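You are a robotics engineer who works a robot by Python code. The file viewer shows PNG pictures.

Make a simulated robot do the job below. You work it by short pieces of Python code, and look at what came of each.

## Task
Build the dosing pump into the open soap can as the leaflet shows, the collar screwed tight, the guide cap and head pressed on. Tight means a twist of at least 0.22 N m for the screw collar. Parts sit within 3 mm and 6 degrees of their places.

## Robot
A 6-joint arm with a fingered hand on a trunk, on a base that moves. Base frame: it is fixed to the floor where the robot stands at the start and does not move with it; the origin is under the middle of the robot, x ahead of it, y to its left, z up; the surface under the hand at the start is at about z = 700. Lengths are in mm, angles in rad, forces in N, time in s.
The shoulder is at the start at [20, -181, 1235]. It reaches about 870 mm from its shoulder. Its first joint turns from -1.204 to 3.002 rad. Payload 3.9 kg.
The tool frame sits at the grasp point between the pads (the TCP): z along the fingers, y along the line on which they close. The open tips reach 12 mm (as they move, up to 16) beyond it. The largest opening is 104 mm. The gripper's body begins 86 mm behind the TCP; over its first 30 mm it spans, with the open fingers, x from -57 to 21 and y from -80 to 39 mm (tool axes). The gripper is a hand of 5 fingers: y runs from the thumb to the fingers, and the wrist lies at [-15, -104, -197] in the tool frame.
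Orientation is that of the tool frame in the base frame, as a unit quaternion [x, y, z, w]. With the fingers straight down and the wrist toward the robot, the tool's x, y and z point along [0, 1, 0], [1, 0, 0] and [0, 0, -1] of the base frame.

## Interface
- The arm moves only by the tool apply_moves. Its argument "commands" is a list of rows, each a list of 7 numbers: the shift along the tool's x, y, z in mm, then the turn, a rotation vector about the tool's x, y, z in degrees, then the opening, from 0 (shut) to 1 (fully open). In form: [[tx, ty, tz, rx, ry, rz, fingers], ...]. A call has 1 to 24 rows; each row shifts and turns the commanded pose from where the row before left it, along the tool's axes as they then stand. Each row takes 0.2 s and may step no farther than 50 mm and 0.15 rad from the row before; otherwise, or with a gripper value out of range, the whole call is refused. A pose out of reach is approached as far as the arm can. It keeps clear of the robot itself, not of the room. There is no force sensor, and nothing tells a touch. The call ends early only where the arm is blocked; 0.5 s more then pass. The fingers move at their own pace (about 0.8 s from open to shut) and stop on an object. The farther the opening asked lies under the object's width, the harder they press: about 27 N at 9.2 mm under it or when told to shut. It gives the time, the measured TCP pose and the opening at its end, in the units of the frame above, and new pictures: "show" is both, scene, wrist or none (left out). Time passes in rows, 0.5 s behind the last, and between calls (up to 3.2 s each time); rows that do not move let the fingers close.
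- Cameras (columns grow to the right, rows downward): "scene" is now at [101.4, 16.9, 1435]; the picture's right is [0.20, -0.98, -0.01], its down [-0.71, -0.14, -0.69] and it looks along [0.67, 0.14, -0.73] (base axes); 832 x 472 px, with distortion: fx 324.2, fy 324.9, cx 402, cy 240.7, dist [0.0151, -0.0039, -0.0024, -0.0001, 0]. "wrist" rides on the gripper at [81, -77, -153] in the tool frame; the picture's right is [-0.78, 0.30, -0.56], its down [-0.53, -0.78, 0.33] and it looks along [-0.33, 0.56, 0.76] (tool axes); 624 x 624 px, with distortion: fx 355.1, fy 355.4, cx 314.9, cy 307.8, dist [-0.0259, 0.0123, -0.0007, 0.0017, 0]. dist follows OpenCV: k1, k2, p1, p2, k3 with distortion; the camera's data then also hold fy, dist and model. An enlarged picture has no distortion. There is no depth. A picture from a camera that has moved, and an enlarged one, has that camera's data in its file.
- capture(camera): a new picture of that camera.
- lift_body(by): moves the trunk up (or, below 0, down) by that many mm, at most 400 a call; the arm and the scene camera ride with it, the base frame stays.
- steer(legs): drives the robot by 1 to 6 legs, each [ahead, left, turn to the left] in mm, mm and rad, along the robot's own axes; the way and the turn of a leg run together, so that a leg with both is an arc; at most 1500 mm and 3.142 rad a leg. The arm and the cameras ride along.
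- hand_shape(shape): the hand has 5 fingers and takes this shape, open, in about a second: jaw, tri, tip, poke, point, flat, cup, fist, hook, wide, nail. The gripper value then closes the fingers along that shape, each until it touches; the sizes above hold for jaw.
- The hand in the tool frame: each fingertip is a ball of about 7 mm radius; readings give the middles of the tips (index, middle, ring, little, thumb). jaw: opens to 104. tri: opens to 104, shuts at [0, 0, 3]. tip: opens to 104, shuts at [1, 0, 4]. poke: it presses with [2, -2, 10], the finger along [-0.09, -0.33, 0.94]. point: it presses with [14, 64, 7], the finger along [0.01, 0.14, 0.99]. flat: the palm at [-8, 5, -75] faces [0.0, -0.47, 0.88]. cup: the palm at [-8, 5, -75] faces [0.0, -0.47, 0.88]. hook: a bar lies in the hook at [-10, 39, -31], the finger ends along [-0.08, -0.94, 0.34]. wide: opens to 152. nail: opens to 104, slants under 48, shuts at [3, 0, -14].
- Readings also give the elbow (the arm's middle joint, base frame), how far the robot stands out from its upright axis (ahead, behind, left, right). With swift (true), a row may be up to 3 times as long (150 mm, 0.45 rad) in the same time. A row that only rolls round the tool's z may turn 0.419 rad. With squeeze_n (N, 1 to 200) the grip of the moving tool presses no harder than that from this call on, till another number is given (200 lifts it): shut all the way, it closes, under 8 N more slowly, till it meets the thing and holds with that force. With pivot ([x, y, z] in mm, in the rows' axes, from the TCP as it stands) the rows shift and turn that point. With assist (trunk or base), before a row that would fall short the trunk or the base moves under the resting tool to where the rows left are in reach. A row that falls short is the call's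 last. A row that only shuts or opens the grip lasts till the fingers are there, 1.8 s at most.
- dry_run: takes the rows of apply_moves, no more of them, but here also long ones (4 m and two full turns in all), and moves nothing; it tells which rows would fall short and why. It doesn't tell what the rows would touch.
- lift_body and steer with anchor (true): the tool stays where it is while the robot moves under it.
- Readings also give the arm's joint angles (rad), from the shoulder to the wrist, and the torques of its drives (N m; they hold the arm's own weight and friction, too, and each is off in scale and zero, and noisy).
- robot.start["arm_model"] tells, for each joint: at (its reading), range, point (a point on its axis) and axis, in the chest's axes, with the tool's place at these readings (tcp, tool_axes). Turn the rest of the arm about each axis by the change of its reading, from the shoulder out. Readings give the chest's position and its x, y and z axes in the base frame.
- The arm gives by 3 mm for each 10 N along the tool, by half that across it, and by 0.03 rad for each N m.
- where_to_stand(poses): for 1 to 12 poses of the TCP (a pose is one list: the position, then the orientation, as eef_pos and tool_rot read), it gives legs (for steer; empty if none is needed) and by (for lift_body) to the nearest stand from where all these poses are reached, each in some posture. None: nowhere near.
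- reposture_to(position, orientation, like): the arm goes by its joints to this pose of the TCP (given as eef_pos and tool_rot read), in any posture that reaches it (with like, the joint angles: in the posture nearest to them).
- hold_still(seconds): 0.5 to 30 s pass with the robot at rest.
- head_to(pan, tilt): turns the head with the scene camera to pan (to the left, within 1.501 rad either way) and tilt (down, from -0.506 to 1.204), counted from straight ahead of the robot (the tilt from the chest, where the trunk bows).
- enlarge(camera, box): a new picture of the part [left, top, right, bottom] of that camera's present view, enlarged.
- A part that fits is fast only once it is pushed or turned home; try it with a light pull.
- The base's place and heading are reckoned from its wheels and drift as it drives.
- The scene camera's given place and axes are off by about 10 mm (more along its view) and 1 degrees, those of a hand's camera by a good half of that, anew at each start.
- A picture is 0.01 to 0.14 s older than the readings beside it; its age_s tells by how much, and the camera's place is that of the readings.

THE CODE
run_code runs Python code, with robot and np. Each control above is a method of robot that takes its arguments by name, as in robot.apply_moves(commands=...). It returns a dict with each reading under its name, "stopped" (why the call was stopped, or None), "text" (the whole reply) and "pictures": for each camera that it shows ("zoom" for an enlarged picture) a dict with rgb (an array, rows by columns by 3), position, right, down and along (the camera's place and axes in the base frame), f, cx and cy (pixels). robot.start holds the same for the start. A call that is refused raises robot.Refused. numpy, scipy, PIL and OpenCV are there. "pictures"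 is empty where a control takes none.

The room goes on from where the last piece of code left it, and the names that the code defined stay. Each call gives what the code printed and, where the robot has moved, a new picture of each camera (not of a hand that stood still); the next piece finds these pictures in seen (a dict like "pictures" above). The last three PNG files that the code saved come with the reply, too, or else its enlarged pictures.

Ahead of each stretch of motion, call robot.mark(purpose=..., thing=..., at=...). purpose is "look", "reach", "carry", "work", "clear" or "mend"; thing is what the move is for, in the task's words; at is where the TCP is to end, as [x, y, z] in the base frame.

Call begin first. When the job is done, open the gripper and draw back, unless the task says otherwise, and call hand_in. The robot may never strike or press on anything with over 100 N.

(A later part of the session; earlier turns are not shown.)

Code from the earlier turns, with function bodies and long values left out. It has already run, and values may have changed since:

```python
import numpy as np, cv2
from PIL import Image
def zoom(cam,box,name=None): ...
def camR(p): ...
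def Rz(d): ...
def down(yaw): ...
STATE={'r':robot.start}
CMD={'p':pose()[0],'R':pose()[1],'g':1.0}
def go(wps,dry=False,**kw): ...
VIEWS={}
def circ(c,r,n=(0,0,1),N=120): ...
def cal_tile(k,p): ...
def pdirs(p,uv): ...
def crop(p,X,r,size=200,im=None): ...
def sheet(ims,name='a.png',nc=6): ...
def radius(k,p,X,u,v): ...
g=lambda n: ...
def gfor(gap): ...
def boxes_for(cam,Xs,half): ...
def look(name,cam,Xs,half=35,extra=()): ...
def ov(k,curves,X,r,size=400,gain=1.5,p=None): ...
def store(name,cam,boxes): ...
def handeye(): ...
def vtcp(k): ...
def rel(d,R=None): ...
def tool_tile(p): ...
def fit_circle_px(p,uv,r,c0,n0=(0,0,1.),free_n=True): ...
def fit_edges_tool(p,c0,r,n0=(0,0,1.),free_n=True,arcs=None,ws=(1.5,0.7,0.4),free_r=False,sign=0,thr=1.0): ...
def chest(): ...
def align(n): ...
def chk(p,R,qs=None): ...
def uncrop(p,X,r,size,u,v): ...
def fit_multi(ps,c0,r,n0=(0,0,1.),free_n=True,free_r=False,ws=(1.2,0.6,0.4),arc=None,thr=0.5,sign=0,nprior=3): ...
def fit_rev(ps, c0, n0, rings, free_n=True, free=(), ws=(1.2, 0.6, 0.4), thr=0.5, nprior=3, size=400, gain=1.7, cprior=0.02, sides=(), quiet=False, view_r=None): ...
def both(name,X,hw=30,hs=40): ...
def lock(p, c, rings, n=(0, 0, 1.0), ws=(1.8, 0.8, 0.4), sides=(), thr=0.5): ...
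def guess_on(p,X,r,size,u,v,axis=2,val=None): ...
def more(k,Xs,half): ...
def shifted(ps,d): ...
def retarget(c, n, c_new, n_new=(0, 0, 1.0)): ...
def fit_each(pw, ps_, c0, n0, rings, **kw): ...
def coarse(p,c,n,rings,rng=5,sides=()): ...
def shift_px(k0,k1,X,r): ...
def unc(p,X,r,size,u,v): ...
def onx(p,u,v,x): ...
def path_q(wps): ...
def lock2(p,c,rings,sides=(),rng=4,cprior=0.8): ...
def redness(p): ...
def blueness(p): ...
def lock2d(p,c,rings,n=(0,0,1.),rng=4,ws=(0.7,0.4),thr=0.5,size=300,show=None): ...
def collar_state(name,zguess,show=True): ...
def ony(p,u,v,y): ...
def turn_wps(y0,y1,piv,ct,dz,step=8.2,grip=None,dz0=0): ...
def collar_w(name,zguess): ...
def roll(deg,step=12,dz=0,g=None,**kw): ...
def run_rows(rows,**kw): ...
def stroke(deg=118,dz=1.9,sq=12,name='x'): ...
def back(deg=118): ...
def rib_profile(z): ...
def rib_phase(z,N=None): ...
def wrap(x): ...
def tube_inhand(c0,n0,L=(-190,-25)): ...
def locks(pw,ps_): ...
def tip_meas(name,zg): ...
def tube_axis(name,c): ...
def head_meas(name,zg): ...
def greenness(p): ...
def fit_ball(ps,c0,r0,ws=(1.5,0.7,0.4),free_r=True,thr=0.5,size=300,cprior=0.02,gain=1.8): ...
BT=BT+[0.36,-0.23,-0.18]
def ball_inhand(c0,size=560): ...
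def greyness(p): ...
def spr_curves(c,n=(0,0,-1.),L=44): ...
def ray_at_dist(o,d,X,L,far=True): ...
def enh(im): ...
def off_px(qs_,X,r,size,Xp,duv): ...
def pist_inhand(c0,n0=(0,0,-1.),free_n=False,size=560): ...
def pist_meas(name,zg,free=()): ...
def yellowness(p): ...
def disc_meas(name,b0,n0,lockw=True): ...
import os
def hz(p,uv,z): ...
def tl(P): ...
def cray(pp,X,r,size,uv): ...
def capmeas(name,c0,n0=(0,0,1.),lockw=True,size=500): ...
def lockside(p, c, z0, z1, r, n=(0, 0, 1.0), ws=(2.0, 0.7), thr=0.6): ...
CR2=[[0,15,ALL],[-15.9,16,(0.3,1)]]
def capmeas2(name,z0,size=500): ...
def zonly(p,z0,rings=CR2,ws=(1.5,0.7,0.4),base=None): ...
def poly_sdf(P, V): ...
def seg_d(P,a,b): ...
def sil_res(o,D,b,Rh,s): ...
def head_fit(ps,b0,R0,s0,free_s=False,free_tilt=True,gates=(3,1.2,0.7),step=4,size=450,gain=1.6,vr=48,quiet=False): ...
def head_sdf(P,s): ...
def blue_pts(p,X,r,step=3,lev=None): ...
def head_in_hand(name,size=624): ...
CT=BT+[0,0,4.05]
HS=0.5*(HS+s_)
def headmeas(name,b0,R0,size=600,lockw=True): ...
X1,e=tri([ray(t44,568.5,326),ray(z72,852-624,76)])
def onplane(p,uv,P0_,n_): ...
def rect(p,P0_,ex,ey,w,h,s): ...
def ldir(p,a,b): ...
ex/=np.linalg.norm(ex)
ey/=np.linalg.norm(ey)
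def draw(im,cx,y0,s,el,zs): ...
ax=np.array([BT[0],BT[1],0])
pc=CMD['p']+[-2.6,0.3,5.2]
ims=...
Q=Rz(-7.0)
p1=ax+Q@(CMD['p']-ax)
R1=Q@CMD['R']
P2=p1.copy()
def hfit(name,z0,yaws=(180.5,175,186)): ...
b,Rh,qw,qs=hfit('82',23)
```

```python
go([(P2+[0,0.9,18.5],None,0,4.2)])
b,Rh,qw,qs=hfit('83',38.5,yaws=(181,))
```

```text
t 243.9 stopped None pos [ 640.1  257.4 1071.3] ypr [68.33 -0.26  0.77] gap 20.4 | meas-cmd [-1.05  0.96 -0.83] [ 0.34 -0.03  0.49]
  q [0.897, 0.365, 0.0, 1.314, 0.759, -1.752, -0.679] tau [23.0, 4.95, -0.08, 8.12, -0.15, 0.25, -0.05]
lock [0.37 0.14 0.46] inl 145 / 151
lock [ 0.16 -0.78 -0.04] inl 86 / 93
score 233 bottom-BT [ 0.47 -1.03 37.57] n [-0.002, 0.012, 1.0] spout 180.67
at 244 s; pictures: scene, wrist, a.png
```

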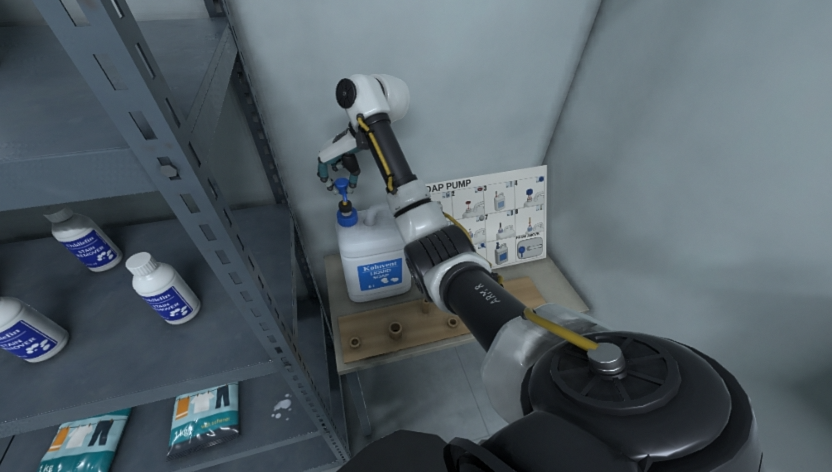

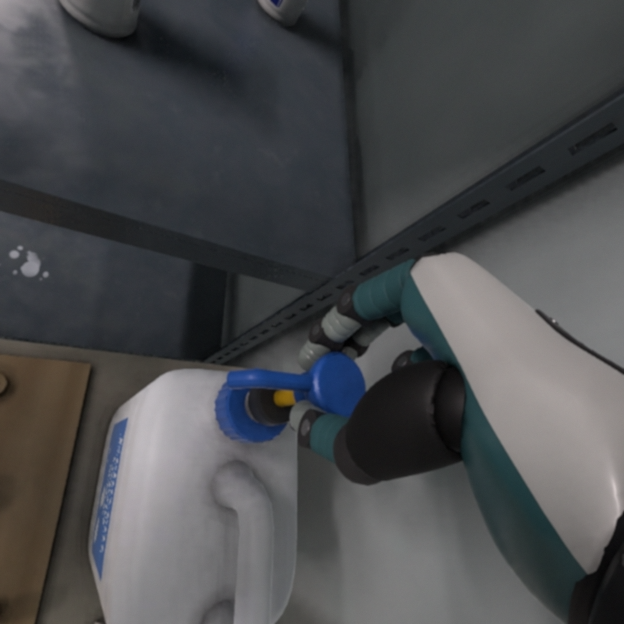

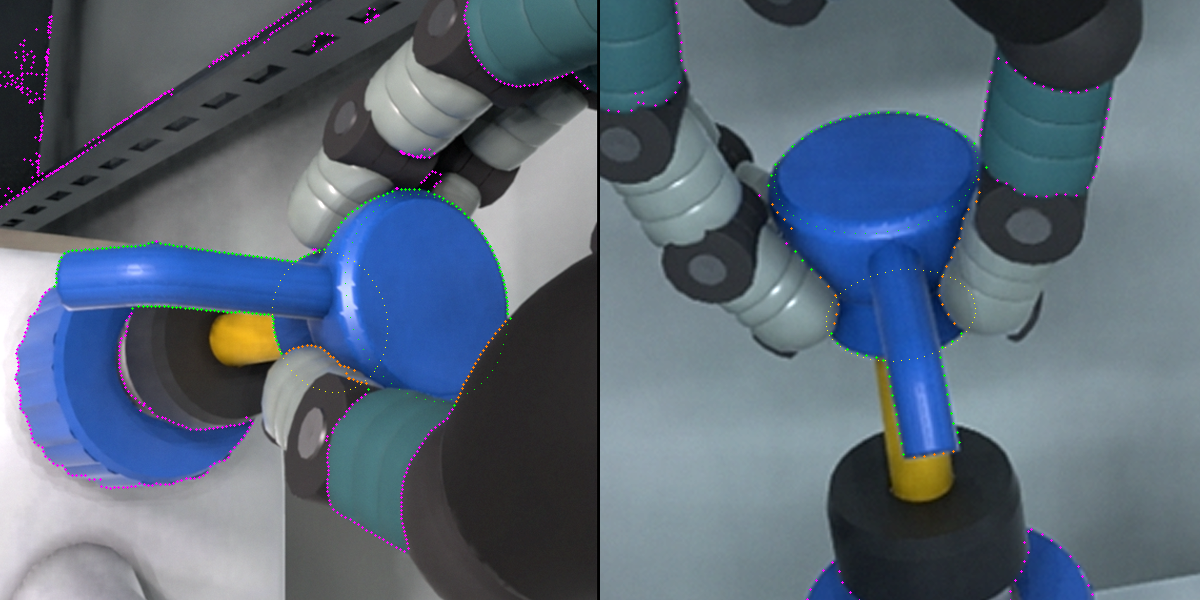

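```python
s76=shifted([cal_tile('s76',VIEWS['s76']['tiles'][0])],[0.3,0.06,0.38])[0]
w76=shifted([cal_tile('w76',VIEWS['w76']['tiles'][0])],[0.25,-1.33,-0.11])[0]
X=BT+[0,0,20]
cur=[circ(BT+[0,0,z],5,N=30) for z in (4,29)]
sheet([ov(None,cur,X,20,500,1.7,p) for p in (s76,qs,w76,qw)],'a.png',2)
```

```text
at 244 s; pictures: a.png
```

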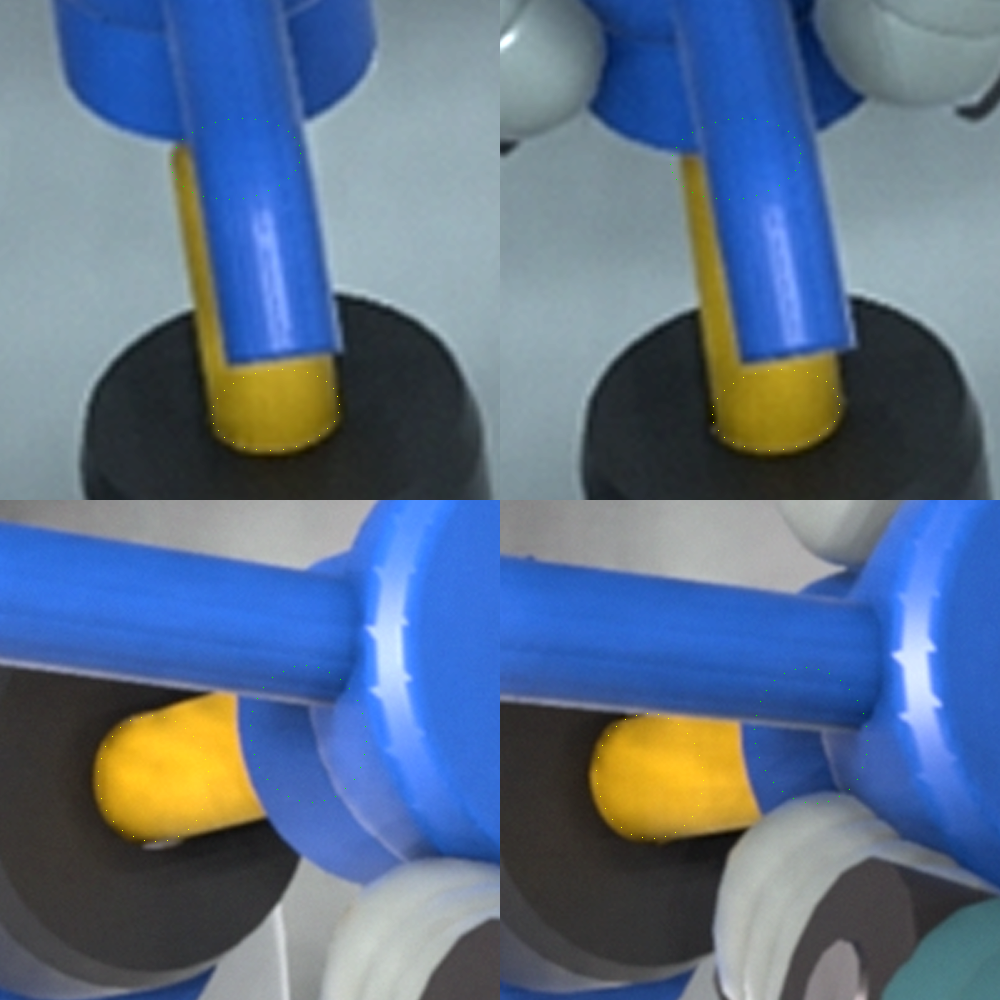

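```python
go([(P2+[0,1.6,25.5],None,0,2.4)])
b,Rh,qw,qs=hfit('84',41.5,yaws=(181,))
X=BT+[0,0,22]
sheet([ov(None,cur,X,22,500,1.7,p) for p in (qs,qw)],'b.png',2)
print(zonly(shifted([cal_tile('s84',VIEWS['s84']['tiles'][0])],[0.3,0.06,0.38])[0],4))
```

```text
t 245.1 stopped None pos [ 637.7  257.4 1077.6] ypr [67.86 -0.42  0.97] gap 19.6 | meas-cmd [-3.45  0.26 -1.53] [ 0.09 -0.1   0.02]
  q [0.899, 0.363, 0.0, 1.332, 0.752, -1.765, -0.661] tau [26.56, 5.57, 0.04, 10.48, -0.07, 0.89, 0.08]
lock [0.37 0.15 0.46] inl 143 / 144
lock [ 1.21 -0.76  0.55] inl 89 / 94
score 241 bottom-BT [-0.62 -0.12 41.86] n [0.023, 0.012, 1.0] spout 180.31
(array([3.91, 0.09]), 142, 144)
at 245 s; pictures: scene, wrist, a.png, b.png
```

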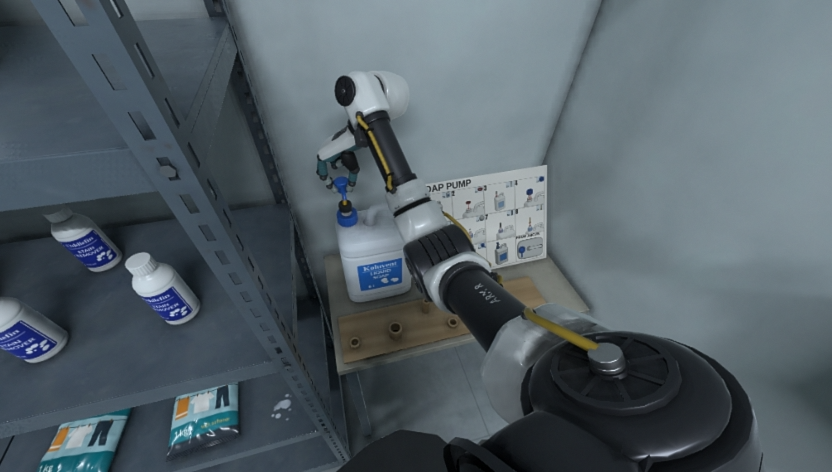

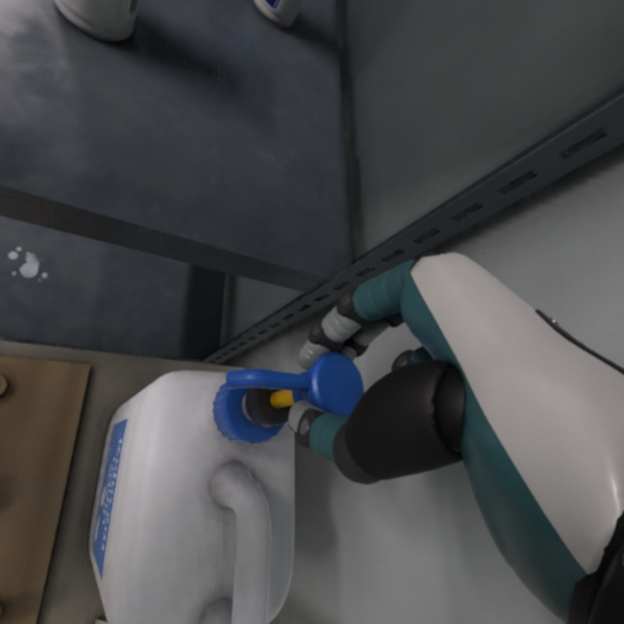

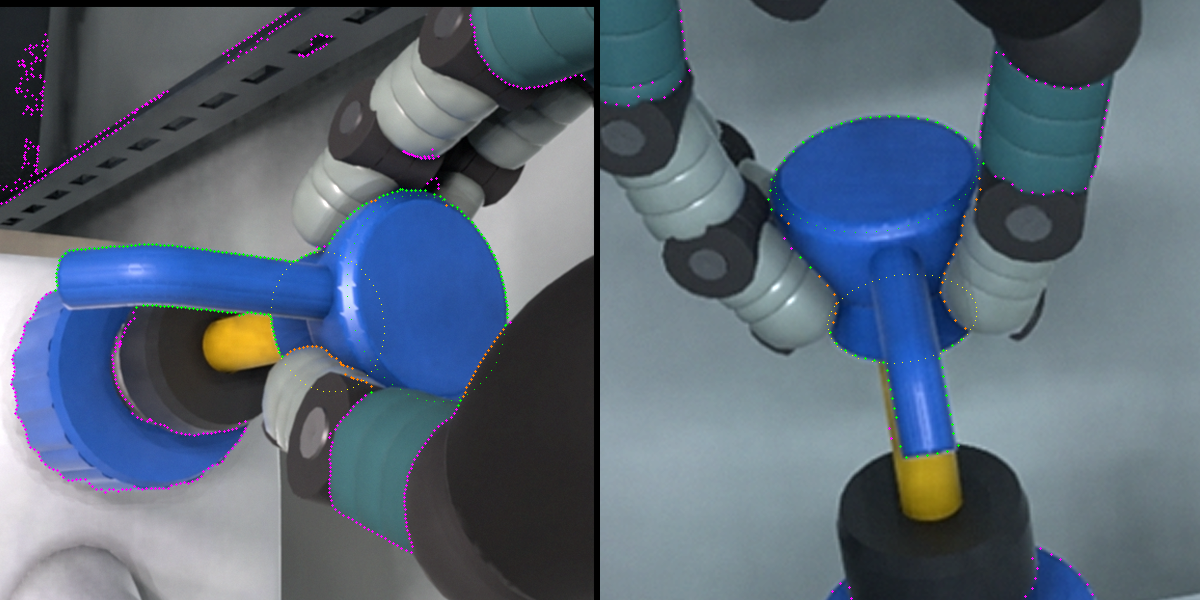

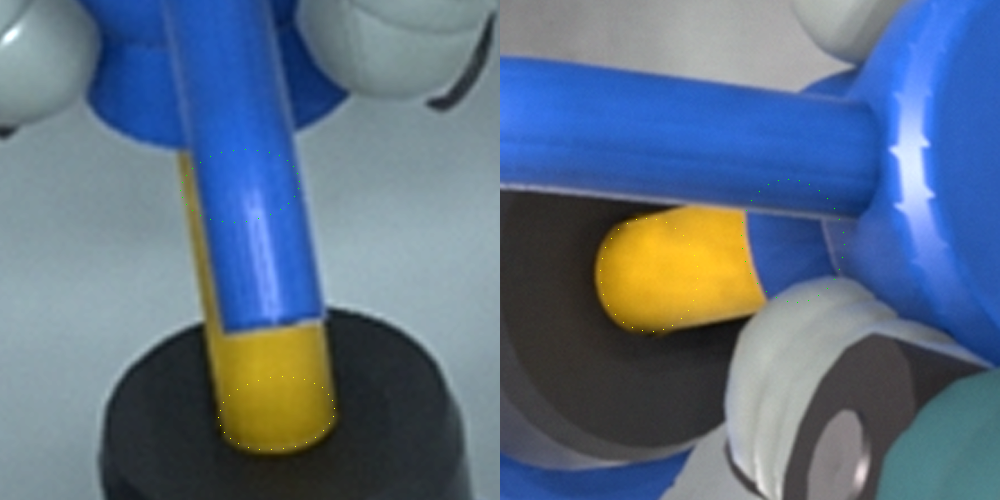

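```python
robot.mark(purpose='carry',thing='pump head back down onto the spring',at=[float(x) for x in P2+[0,1.2,0.5]])
go([(P2+[0,1.4,20],None,0,6),(P2+[0,1.2,6],None,0,7),(P2+[0,1.2,0.5],None,0,3)],squeeze_n=3)
b,Rh,qw,qs=hfit('85',21.5)
print(STATE['r']['fingertips'])
```

```text
t 246.7 stopped None pos [ 638.5  258.  1054.9] ypr [67.74 -0.63  0.81] gap 19.3 | meas-cmd [-2.65  1.26  0.77] [ 0.16 -0.35 -0.09]
  q [0.866, 0.358, 0.0, 1.314, 0.747, -1.716, -0.688] tau [20.91, 4.96, 0.13, 8.31, -0.16, 0.23, 0.01]
lock [0.35 0.12 0.43] inl 126 / 131
lock [ 1.07 -0.05  0.64] inl 73 / 79
score 190 bottom-BT [-0.81 -0.11 20.73] n [0.026, 0.022, 0.999] spout 180.97
[[8.0, 13.7, 4.0], [-7.7, 18.8, 2.2], [-24.1, -5.8, -61.3], [-37.4, -7.5, -66.2], [0.1, -17.3, 3.0]]
at 247 s; pictures: scene, wrist, a.png
```

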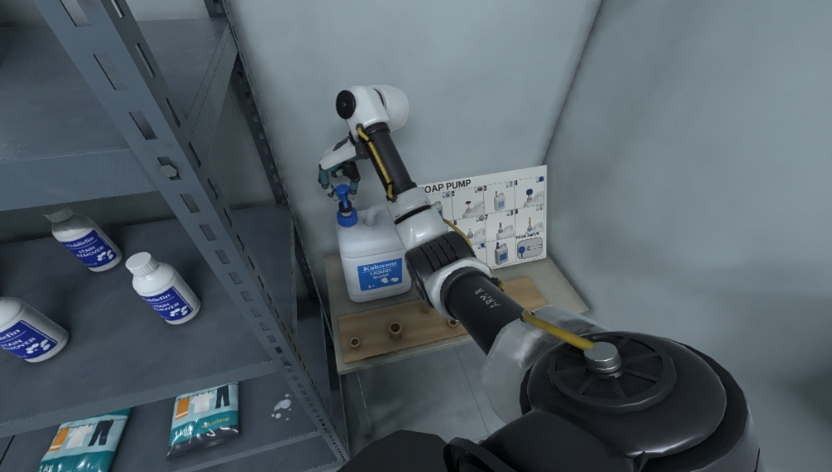

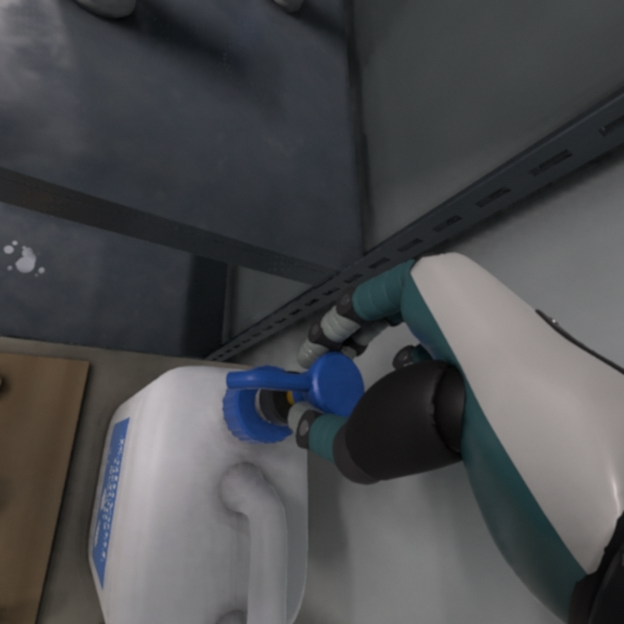

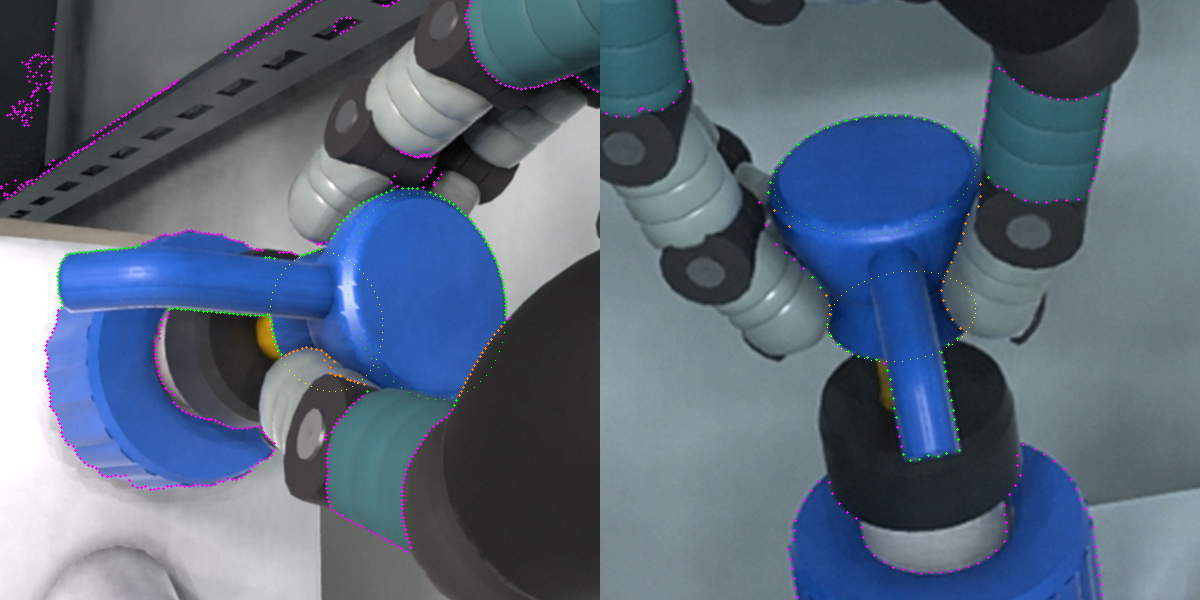

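```python
p3=CMD['p']+[4.5,0.3,46]
robot.mark(purpose='clear',thing='pump head',at=[float(x) for x in p3])
go([(None,None,0.24,5),(None,None,0.36,5),(CMD['p']+[2,0.3,1],None,0.55,5),(CMD['p']+[4.5,0.3,10],None,0.55,10),(p3,None,0.6,18)])
b,Rh,qw,qs=hfit('86',21.5)
```

```text
t 249.2 stopped None pos [ 644.3  258.6 1099.2] ypr [67.74 -0.51  0.83] gap 61.7 | meas-cmd [-1.35  1.56 -0.93] [ 0.18 -0.24 -0.09]
  q [0.96, 0.358, 0.0, 1.295, 0.742, -1.789, -0.663] tau [23.51, 4.58, 0.02, 7.69, -0.22, 0.48, -0.07]
lock [0.34 0.13 0.42] inl 127 / 129
lock [ 0.69 -0.7   0.23] inl 77 / 82
score 296 bottom-BT [-0.95 -0.13 20.8 ] n [0.028, 0.011, 1.0] spout 181.74
at 249 s; pictures: scene, wrist, a.png
```

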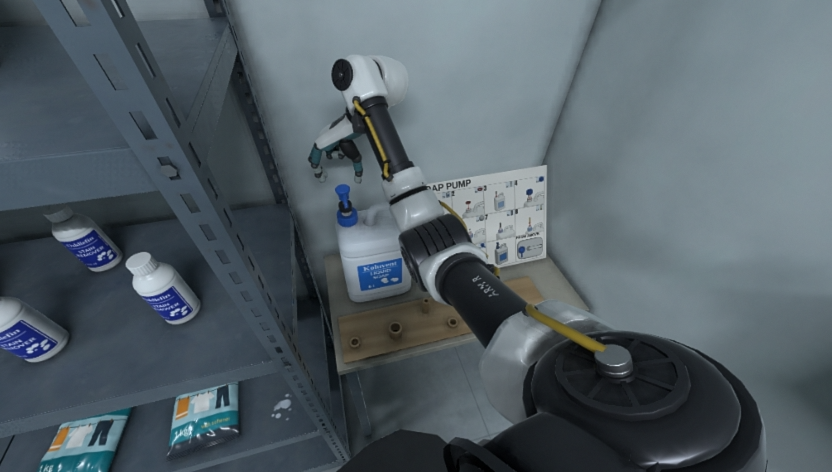

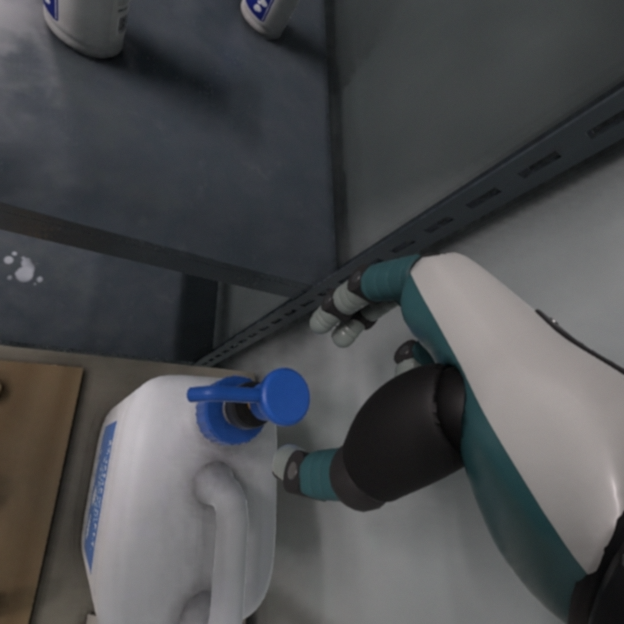

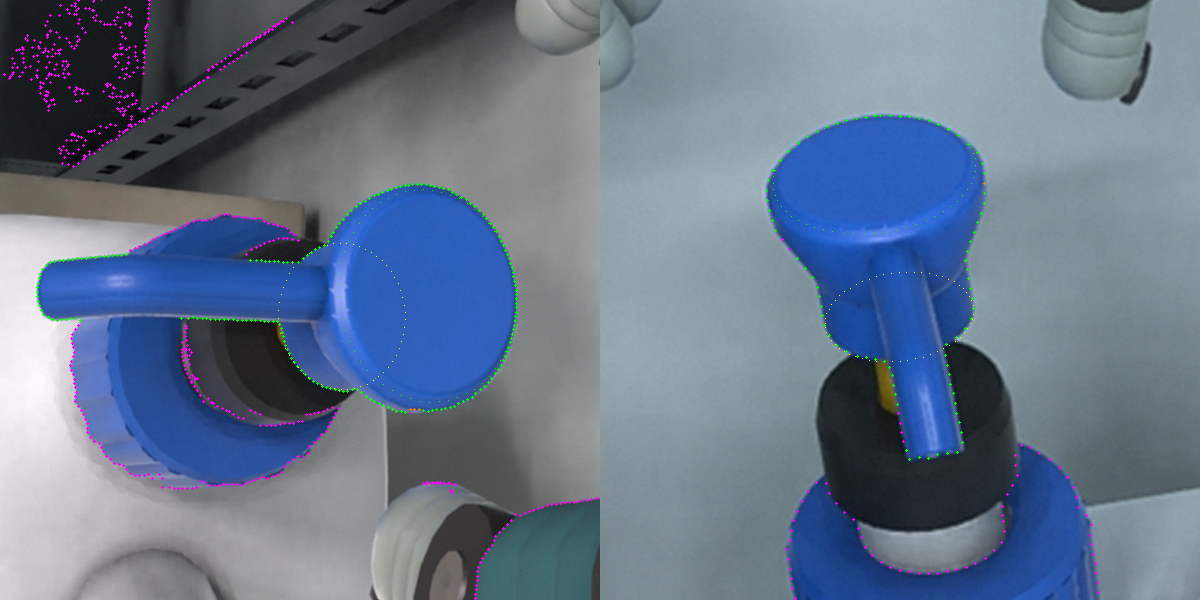

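```python
t4=cal_tile('w44',VIEWS['w44']['tiles'][4])
im=rect(t4,X1+92*ex-3*ey,ex,ey,105,100,7)
tw=more('w86',[np.array([644,180,1005.]),np.array([590,190,880.])],[75,90])
# top view of the wrist picture on the handle's height
EX=np.array([0,-1.,0]);EY=np.array([-1.,0,0])
full=cal_tile('w86',zoom('wrist',[60,320,364,624]))
top=rect(full,np.array([720,310,1001.]),EX,EY,210,200,3.5)
top=np.clip(top*1.5,0,255).astype(np.uint8)
for xx in (644.3-10,644.3+10): cv2.line(top,(0,int((720-xx)*3.5)),(735,int((720-xx)*3.5)),(255,0,0),1)
sheet([np.clip(im*1.4,0,255).astype(np.uint8),top],'a.png',2)
# label top edge
p=tw[1];f=p['rgb'].astype(np.float32);m=((f[...,2]-f[...,0])/(f[...,2]+f[...,0]+10)>0.12)
m[:,430:]=False
rows=np.where(m.sum(1)>12)[0];rows=rows[(rows>rows.min()+25)&(rows<rows.max()-25)]
pts=np.array([(np.where(m[r_])[0].max(),r_) for r_ in rows],float);P=hz(p,pts,872)
k=np.polyfit(P[:,1],P[:,0],1);print('label top edge direction',90-np.degrees(np.arctan(k[0])),'resid',np.std(P[:,0]-np.polyval(k,P[:,1])),P[[0,-1]])
```

```text
label top edge direction 90.76215393424768 resid 0.12743230156733548 [[575.6  243.36 872.  ]
 [576.87 149.16 872.  ]]
at 249 s; pictures: a.png
```

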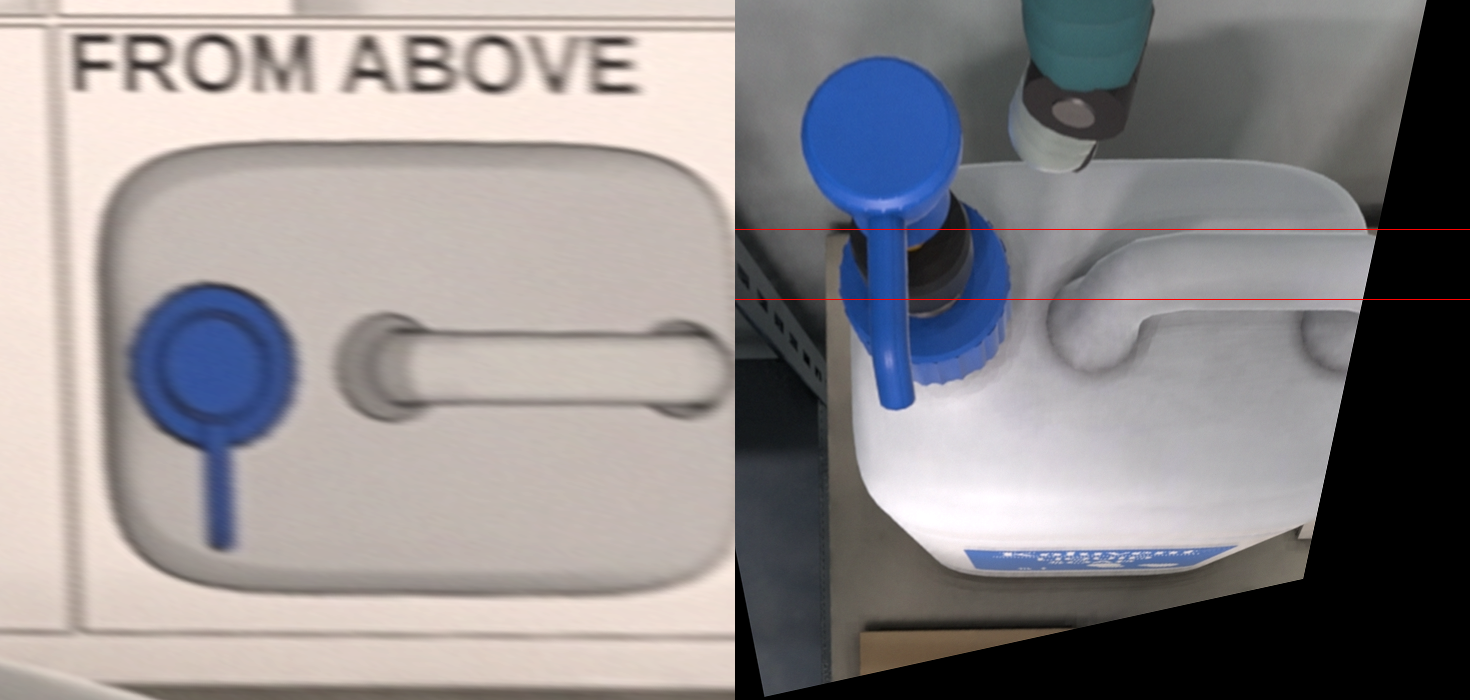

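```python
pe=np.array([545,205,1105.])
wp=[(CMD['p']+[-20,-10,8],None,0.7,24),(pe,down(62),1.0,32)]
pq=path_q(wp);print(pq[:,3:].round(2))
if pq[:,9].max()<0.5 and pq[:,10].min()>0.08:
    robot.mark(purpose='clear',thing='finished pump',at=[float(x) for x in pe])
    go(wp,squeeze_n=200)
ts=look('s87','scene',[BT+[-8,0,5],np.array([620,200,880.])],[66,230])
s87=cal_tile('s87',ts['tiles'][0])
qs,_=lock2d(s87,CT,CR2,rng=1.5,thr=0.4)
b,Rh,_,ims=head_fit([qs,qw],b,Rh,HS,free_tilt=True,gates=(1.5,0.6),size=474);print(b-BT)
Image.fromarray(np.hstack([np.clip(ts['tiles'][0]['rgb']*1.4,0,255).astype(np.uint8),np.clip(ts['tiles'][1]['rgb']*1.4,0,255).astype(np.uint8)])).save('a.png')
Image.fromarray(robot.start['pictures']['scene']['rgb']).save('b.png')
```

```text
[[ 0.92  0.39  1.4   0.79 -1.84 -0.61  0.    0.17]
 [ 0.8   0.46  1.59  0.88 -1.85 -0.49  0.    0.16]
 [ 0.69  0.55  1.75  0.97 -1.83 -0.37  0.    0.18]
 [ 0.58  0.66  1.9   1.07 -1.77 -0.25  0.    0.24]]
t 250.7 stopped None pos [ 541.   203.9 1105.7] ypr [62.34  0.05 -0.22] gap 97.7 | meas-cmd [-4.  -1.1  0.7] [ 0.22 -0.06  0.34]
  q [0.564, 0.691, 0.0, 1.929, 1.098, -1.754, -0.23] tau [16.24, 9.29, 0.07, 5.34, -0.31, 0.51, -0.03]
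lock [ 0.32 -0.02  0.4 ] inl 127 / 135
head b [ 643.38  256.6  1042.  ] n [0.031, 0.015, 0.999] spout -178.26 rms 0.14 254 / 1113
[-0.88 -0.17 20.58]
at 252 s; pictures: scene, wrist, a.png, b.png
```

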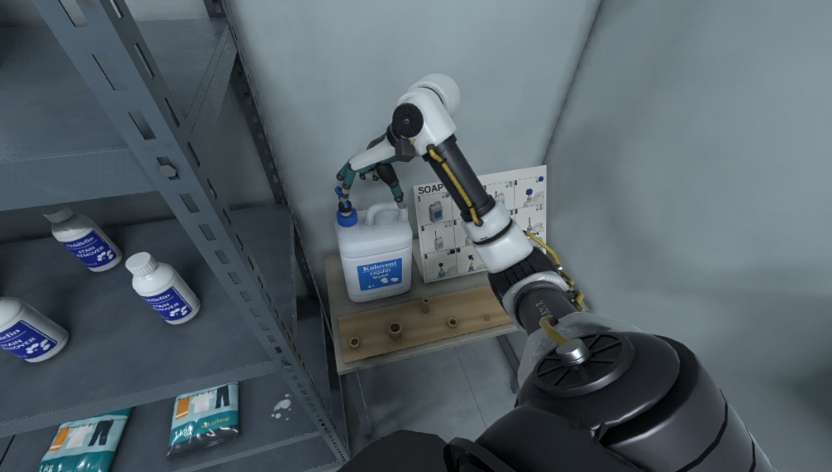

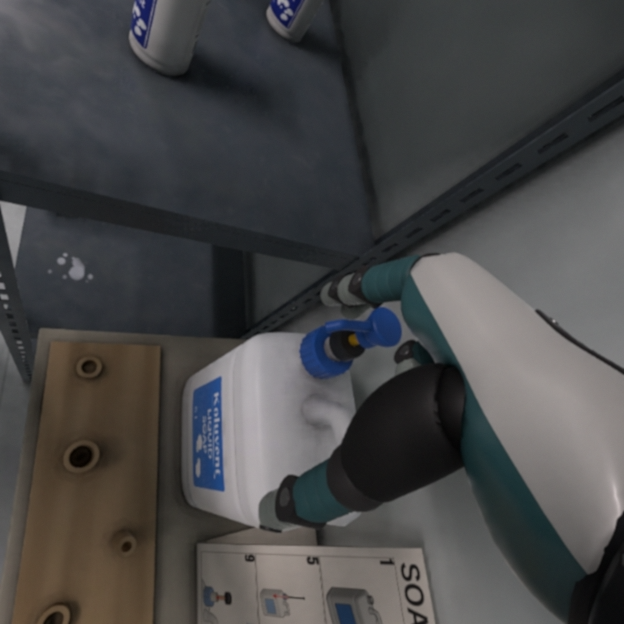

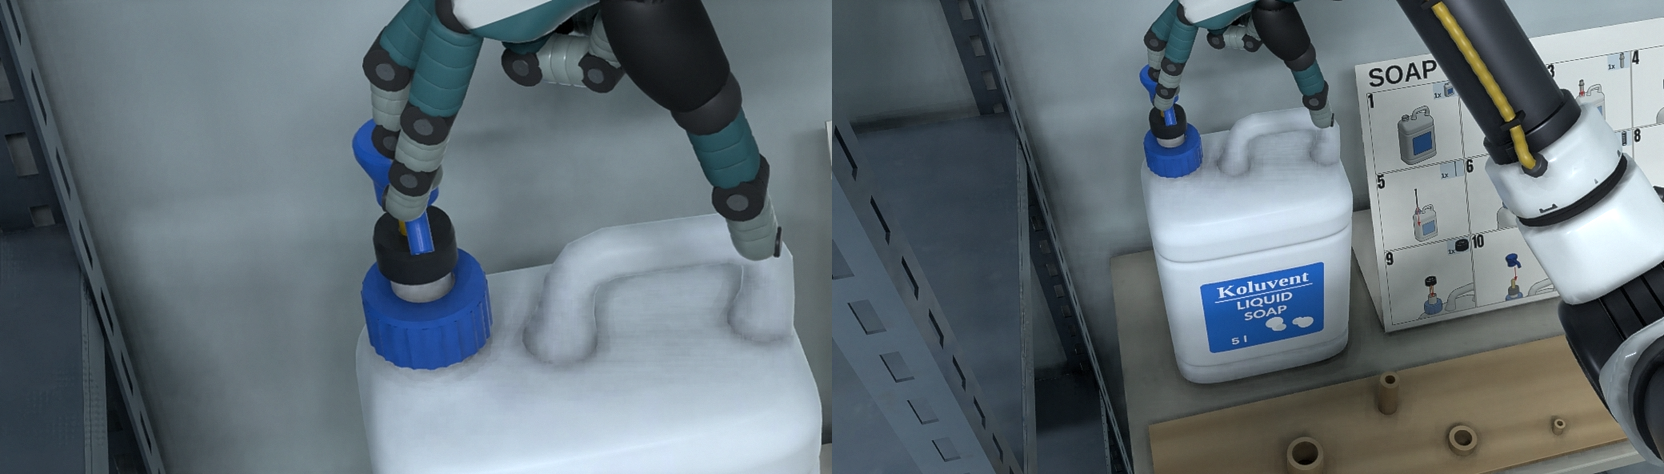

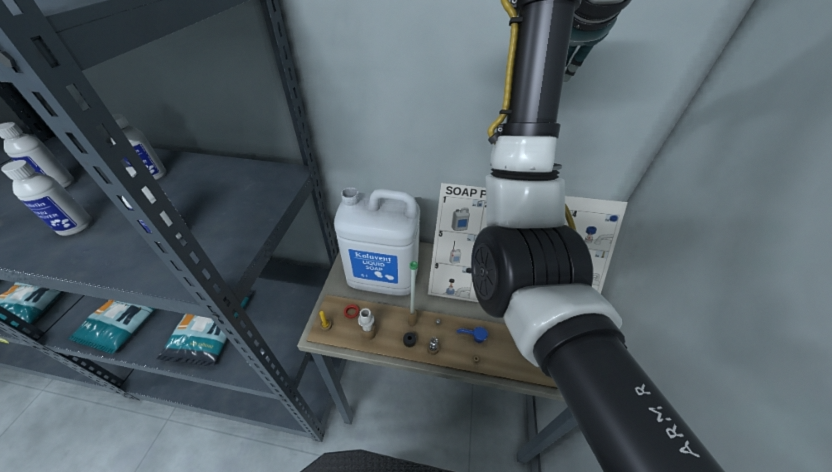

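```python
fs=sorted(f for f in os.listdir('pics') if f.endswith('_scene.png'))
print(fs[:10])
ims=[cv2.resize(np.clip(np.array(Image.open('pics/'+f).convert('RGB'))*1.4,0,255).astype(np.uint8),(624,354)) for f in fs[:6]]
sheet(ims,'a.png',2)
```

```text
['000_scene.png', '001_scene.png', '025_scene.png', '027_scene.png', '048_scene.png', '094_scene.png', '095_scene.png', '096_scene.png', '103_scene.png', '105_scene.png']
at 252 s; pictures: a.png
```

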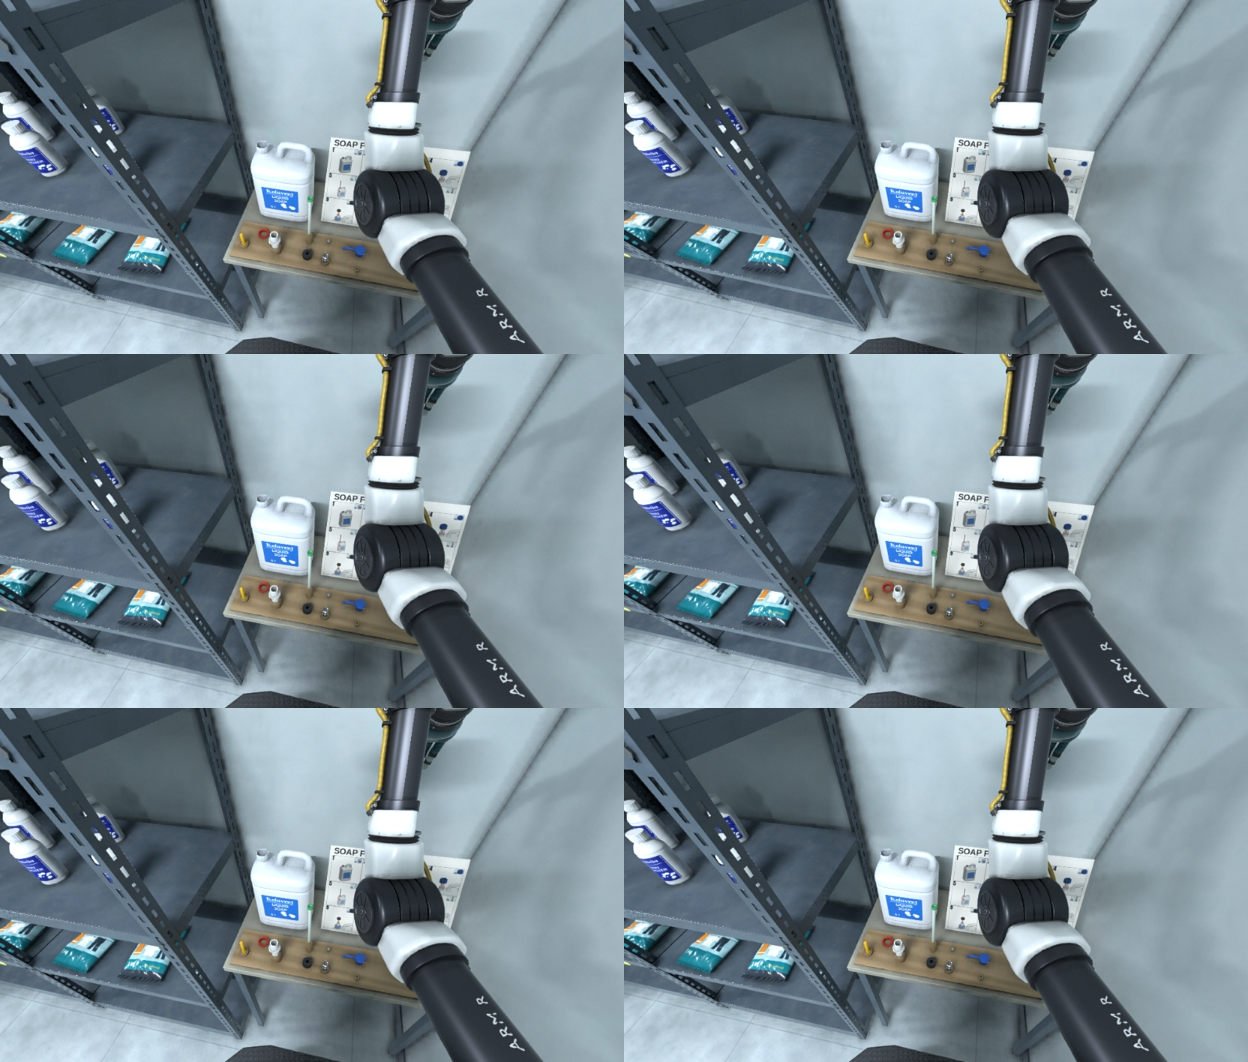

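```python
ims=[cv2.resize(np.clip(np.array(Image.open('pics/'+f).convert('RGB'))*1.4,0,255).astype(np.uint8),(624,354)) for f in fs[6:12]]
sheet(ims,'a.png',2);print(fs[6:12])
```

```text
['095_scene.png', '096_scene.png', '103_scene.png', '105_scene.png', '113_scene.png', '114_scene.png']
at 252 s; pictures: a.png
```

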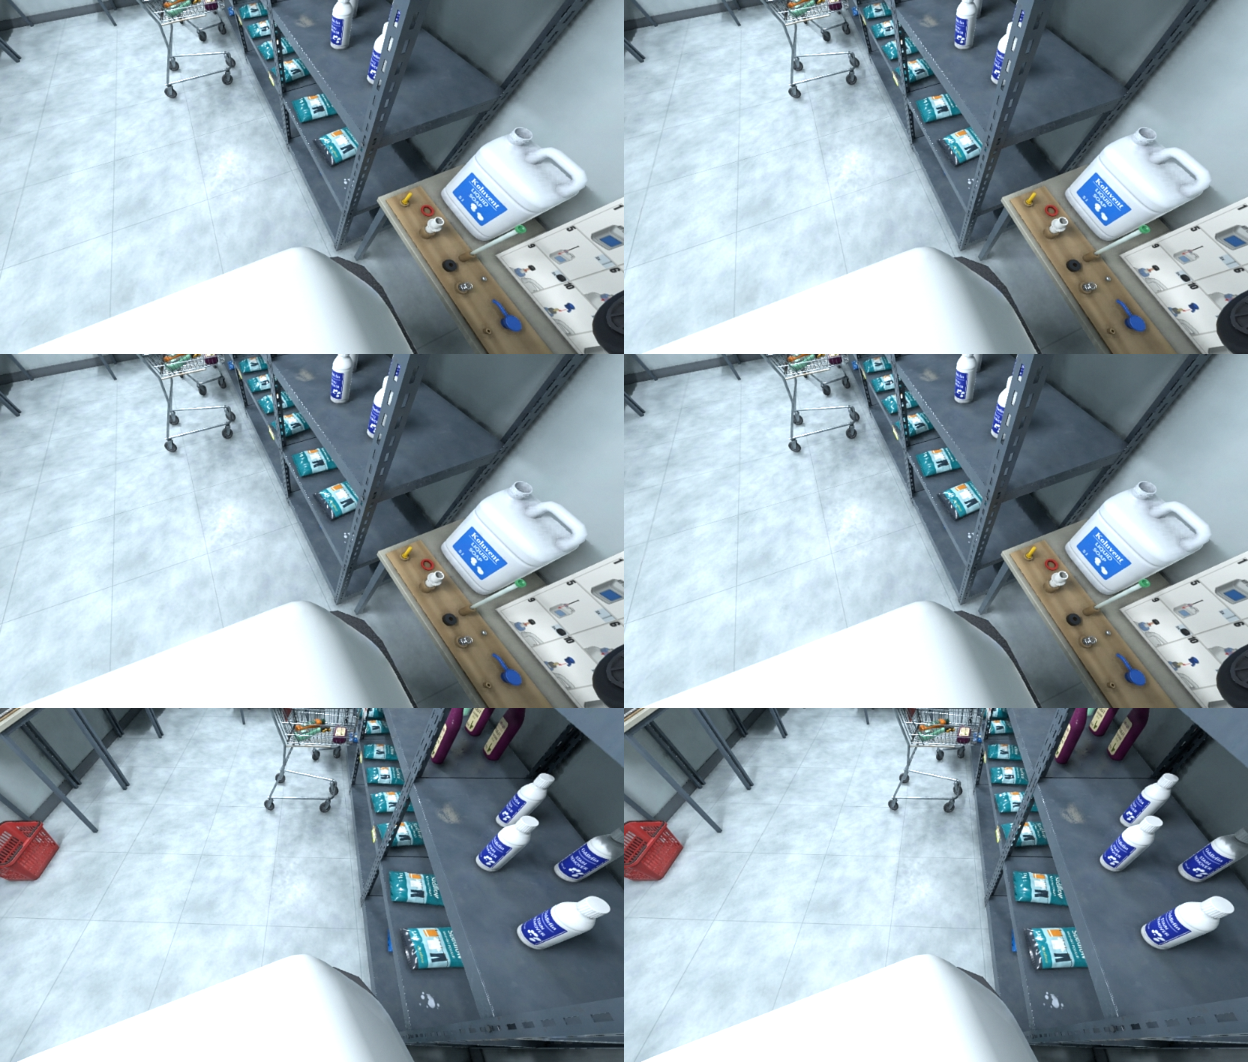

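Request:
hand_in()

```text
Handed in.
```

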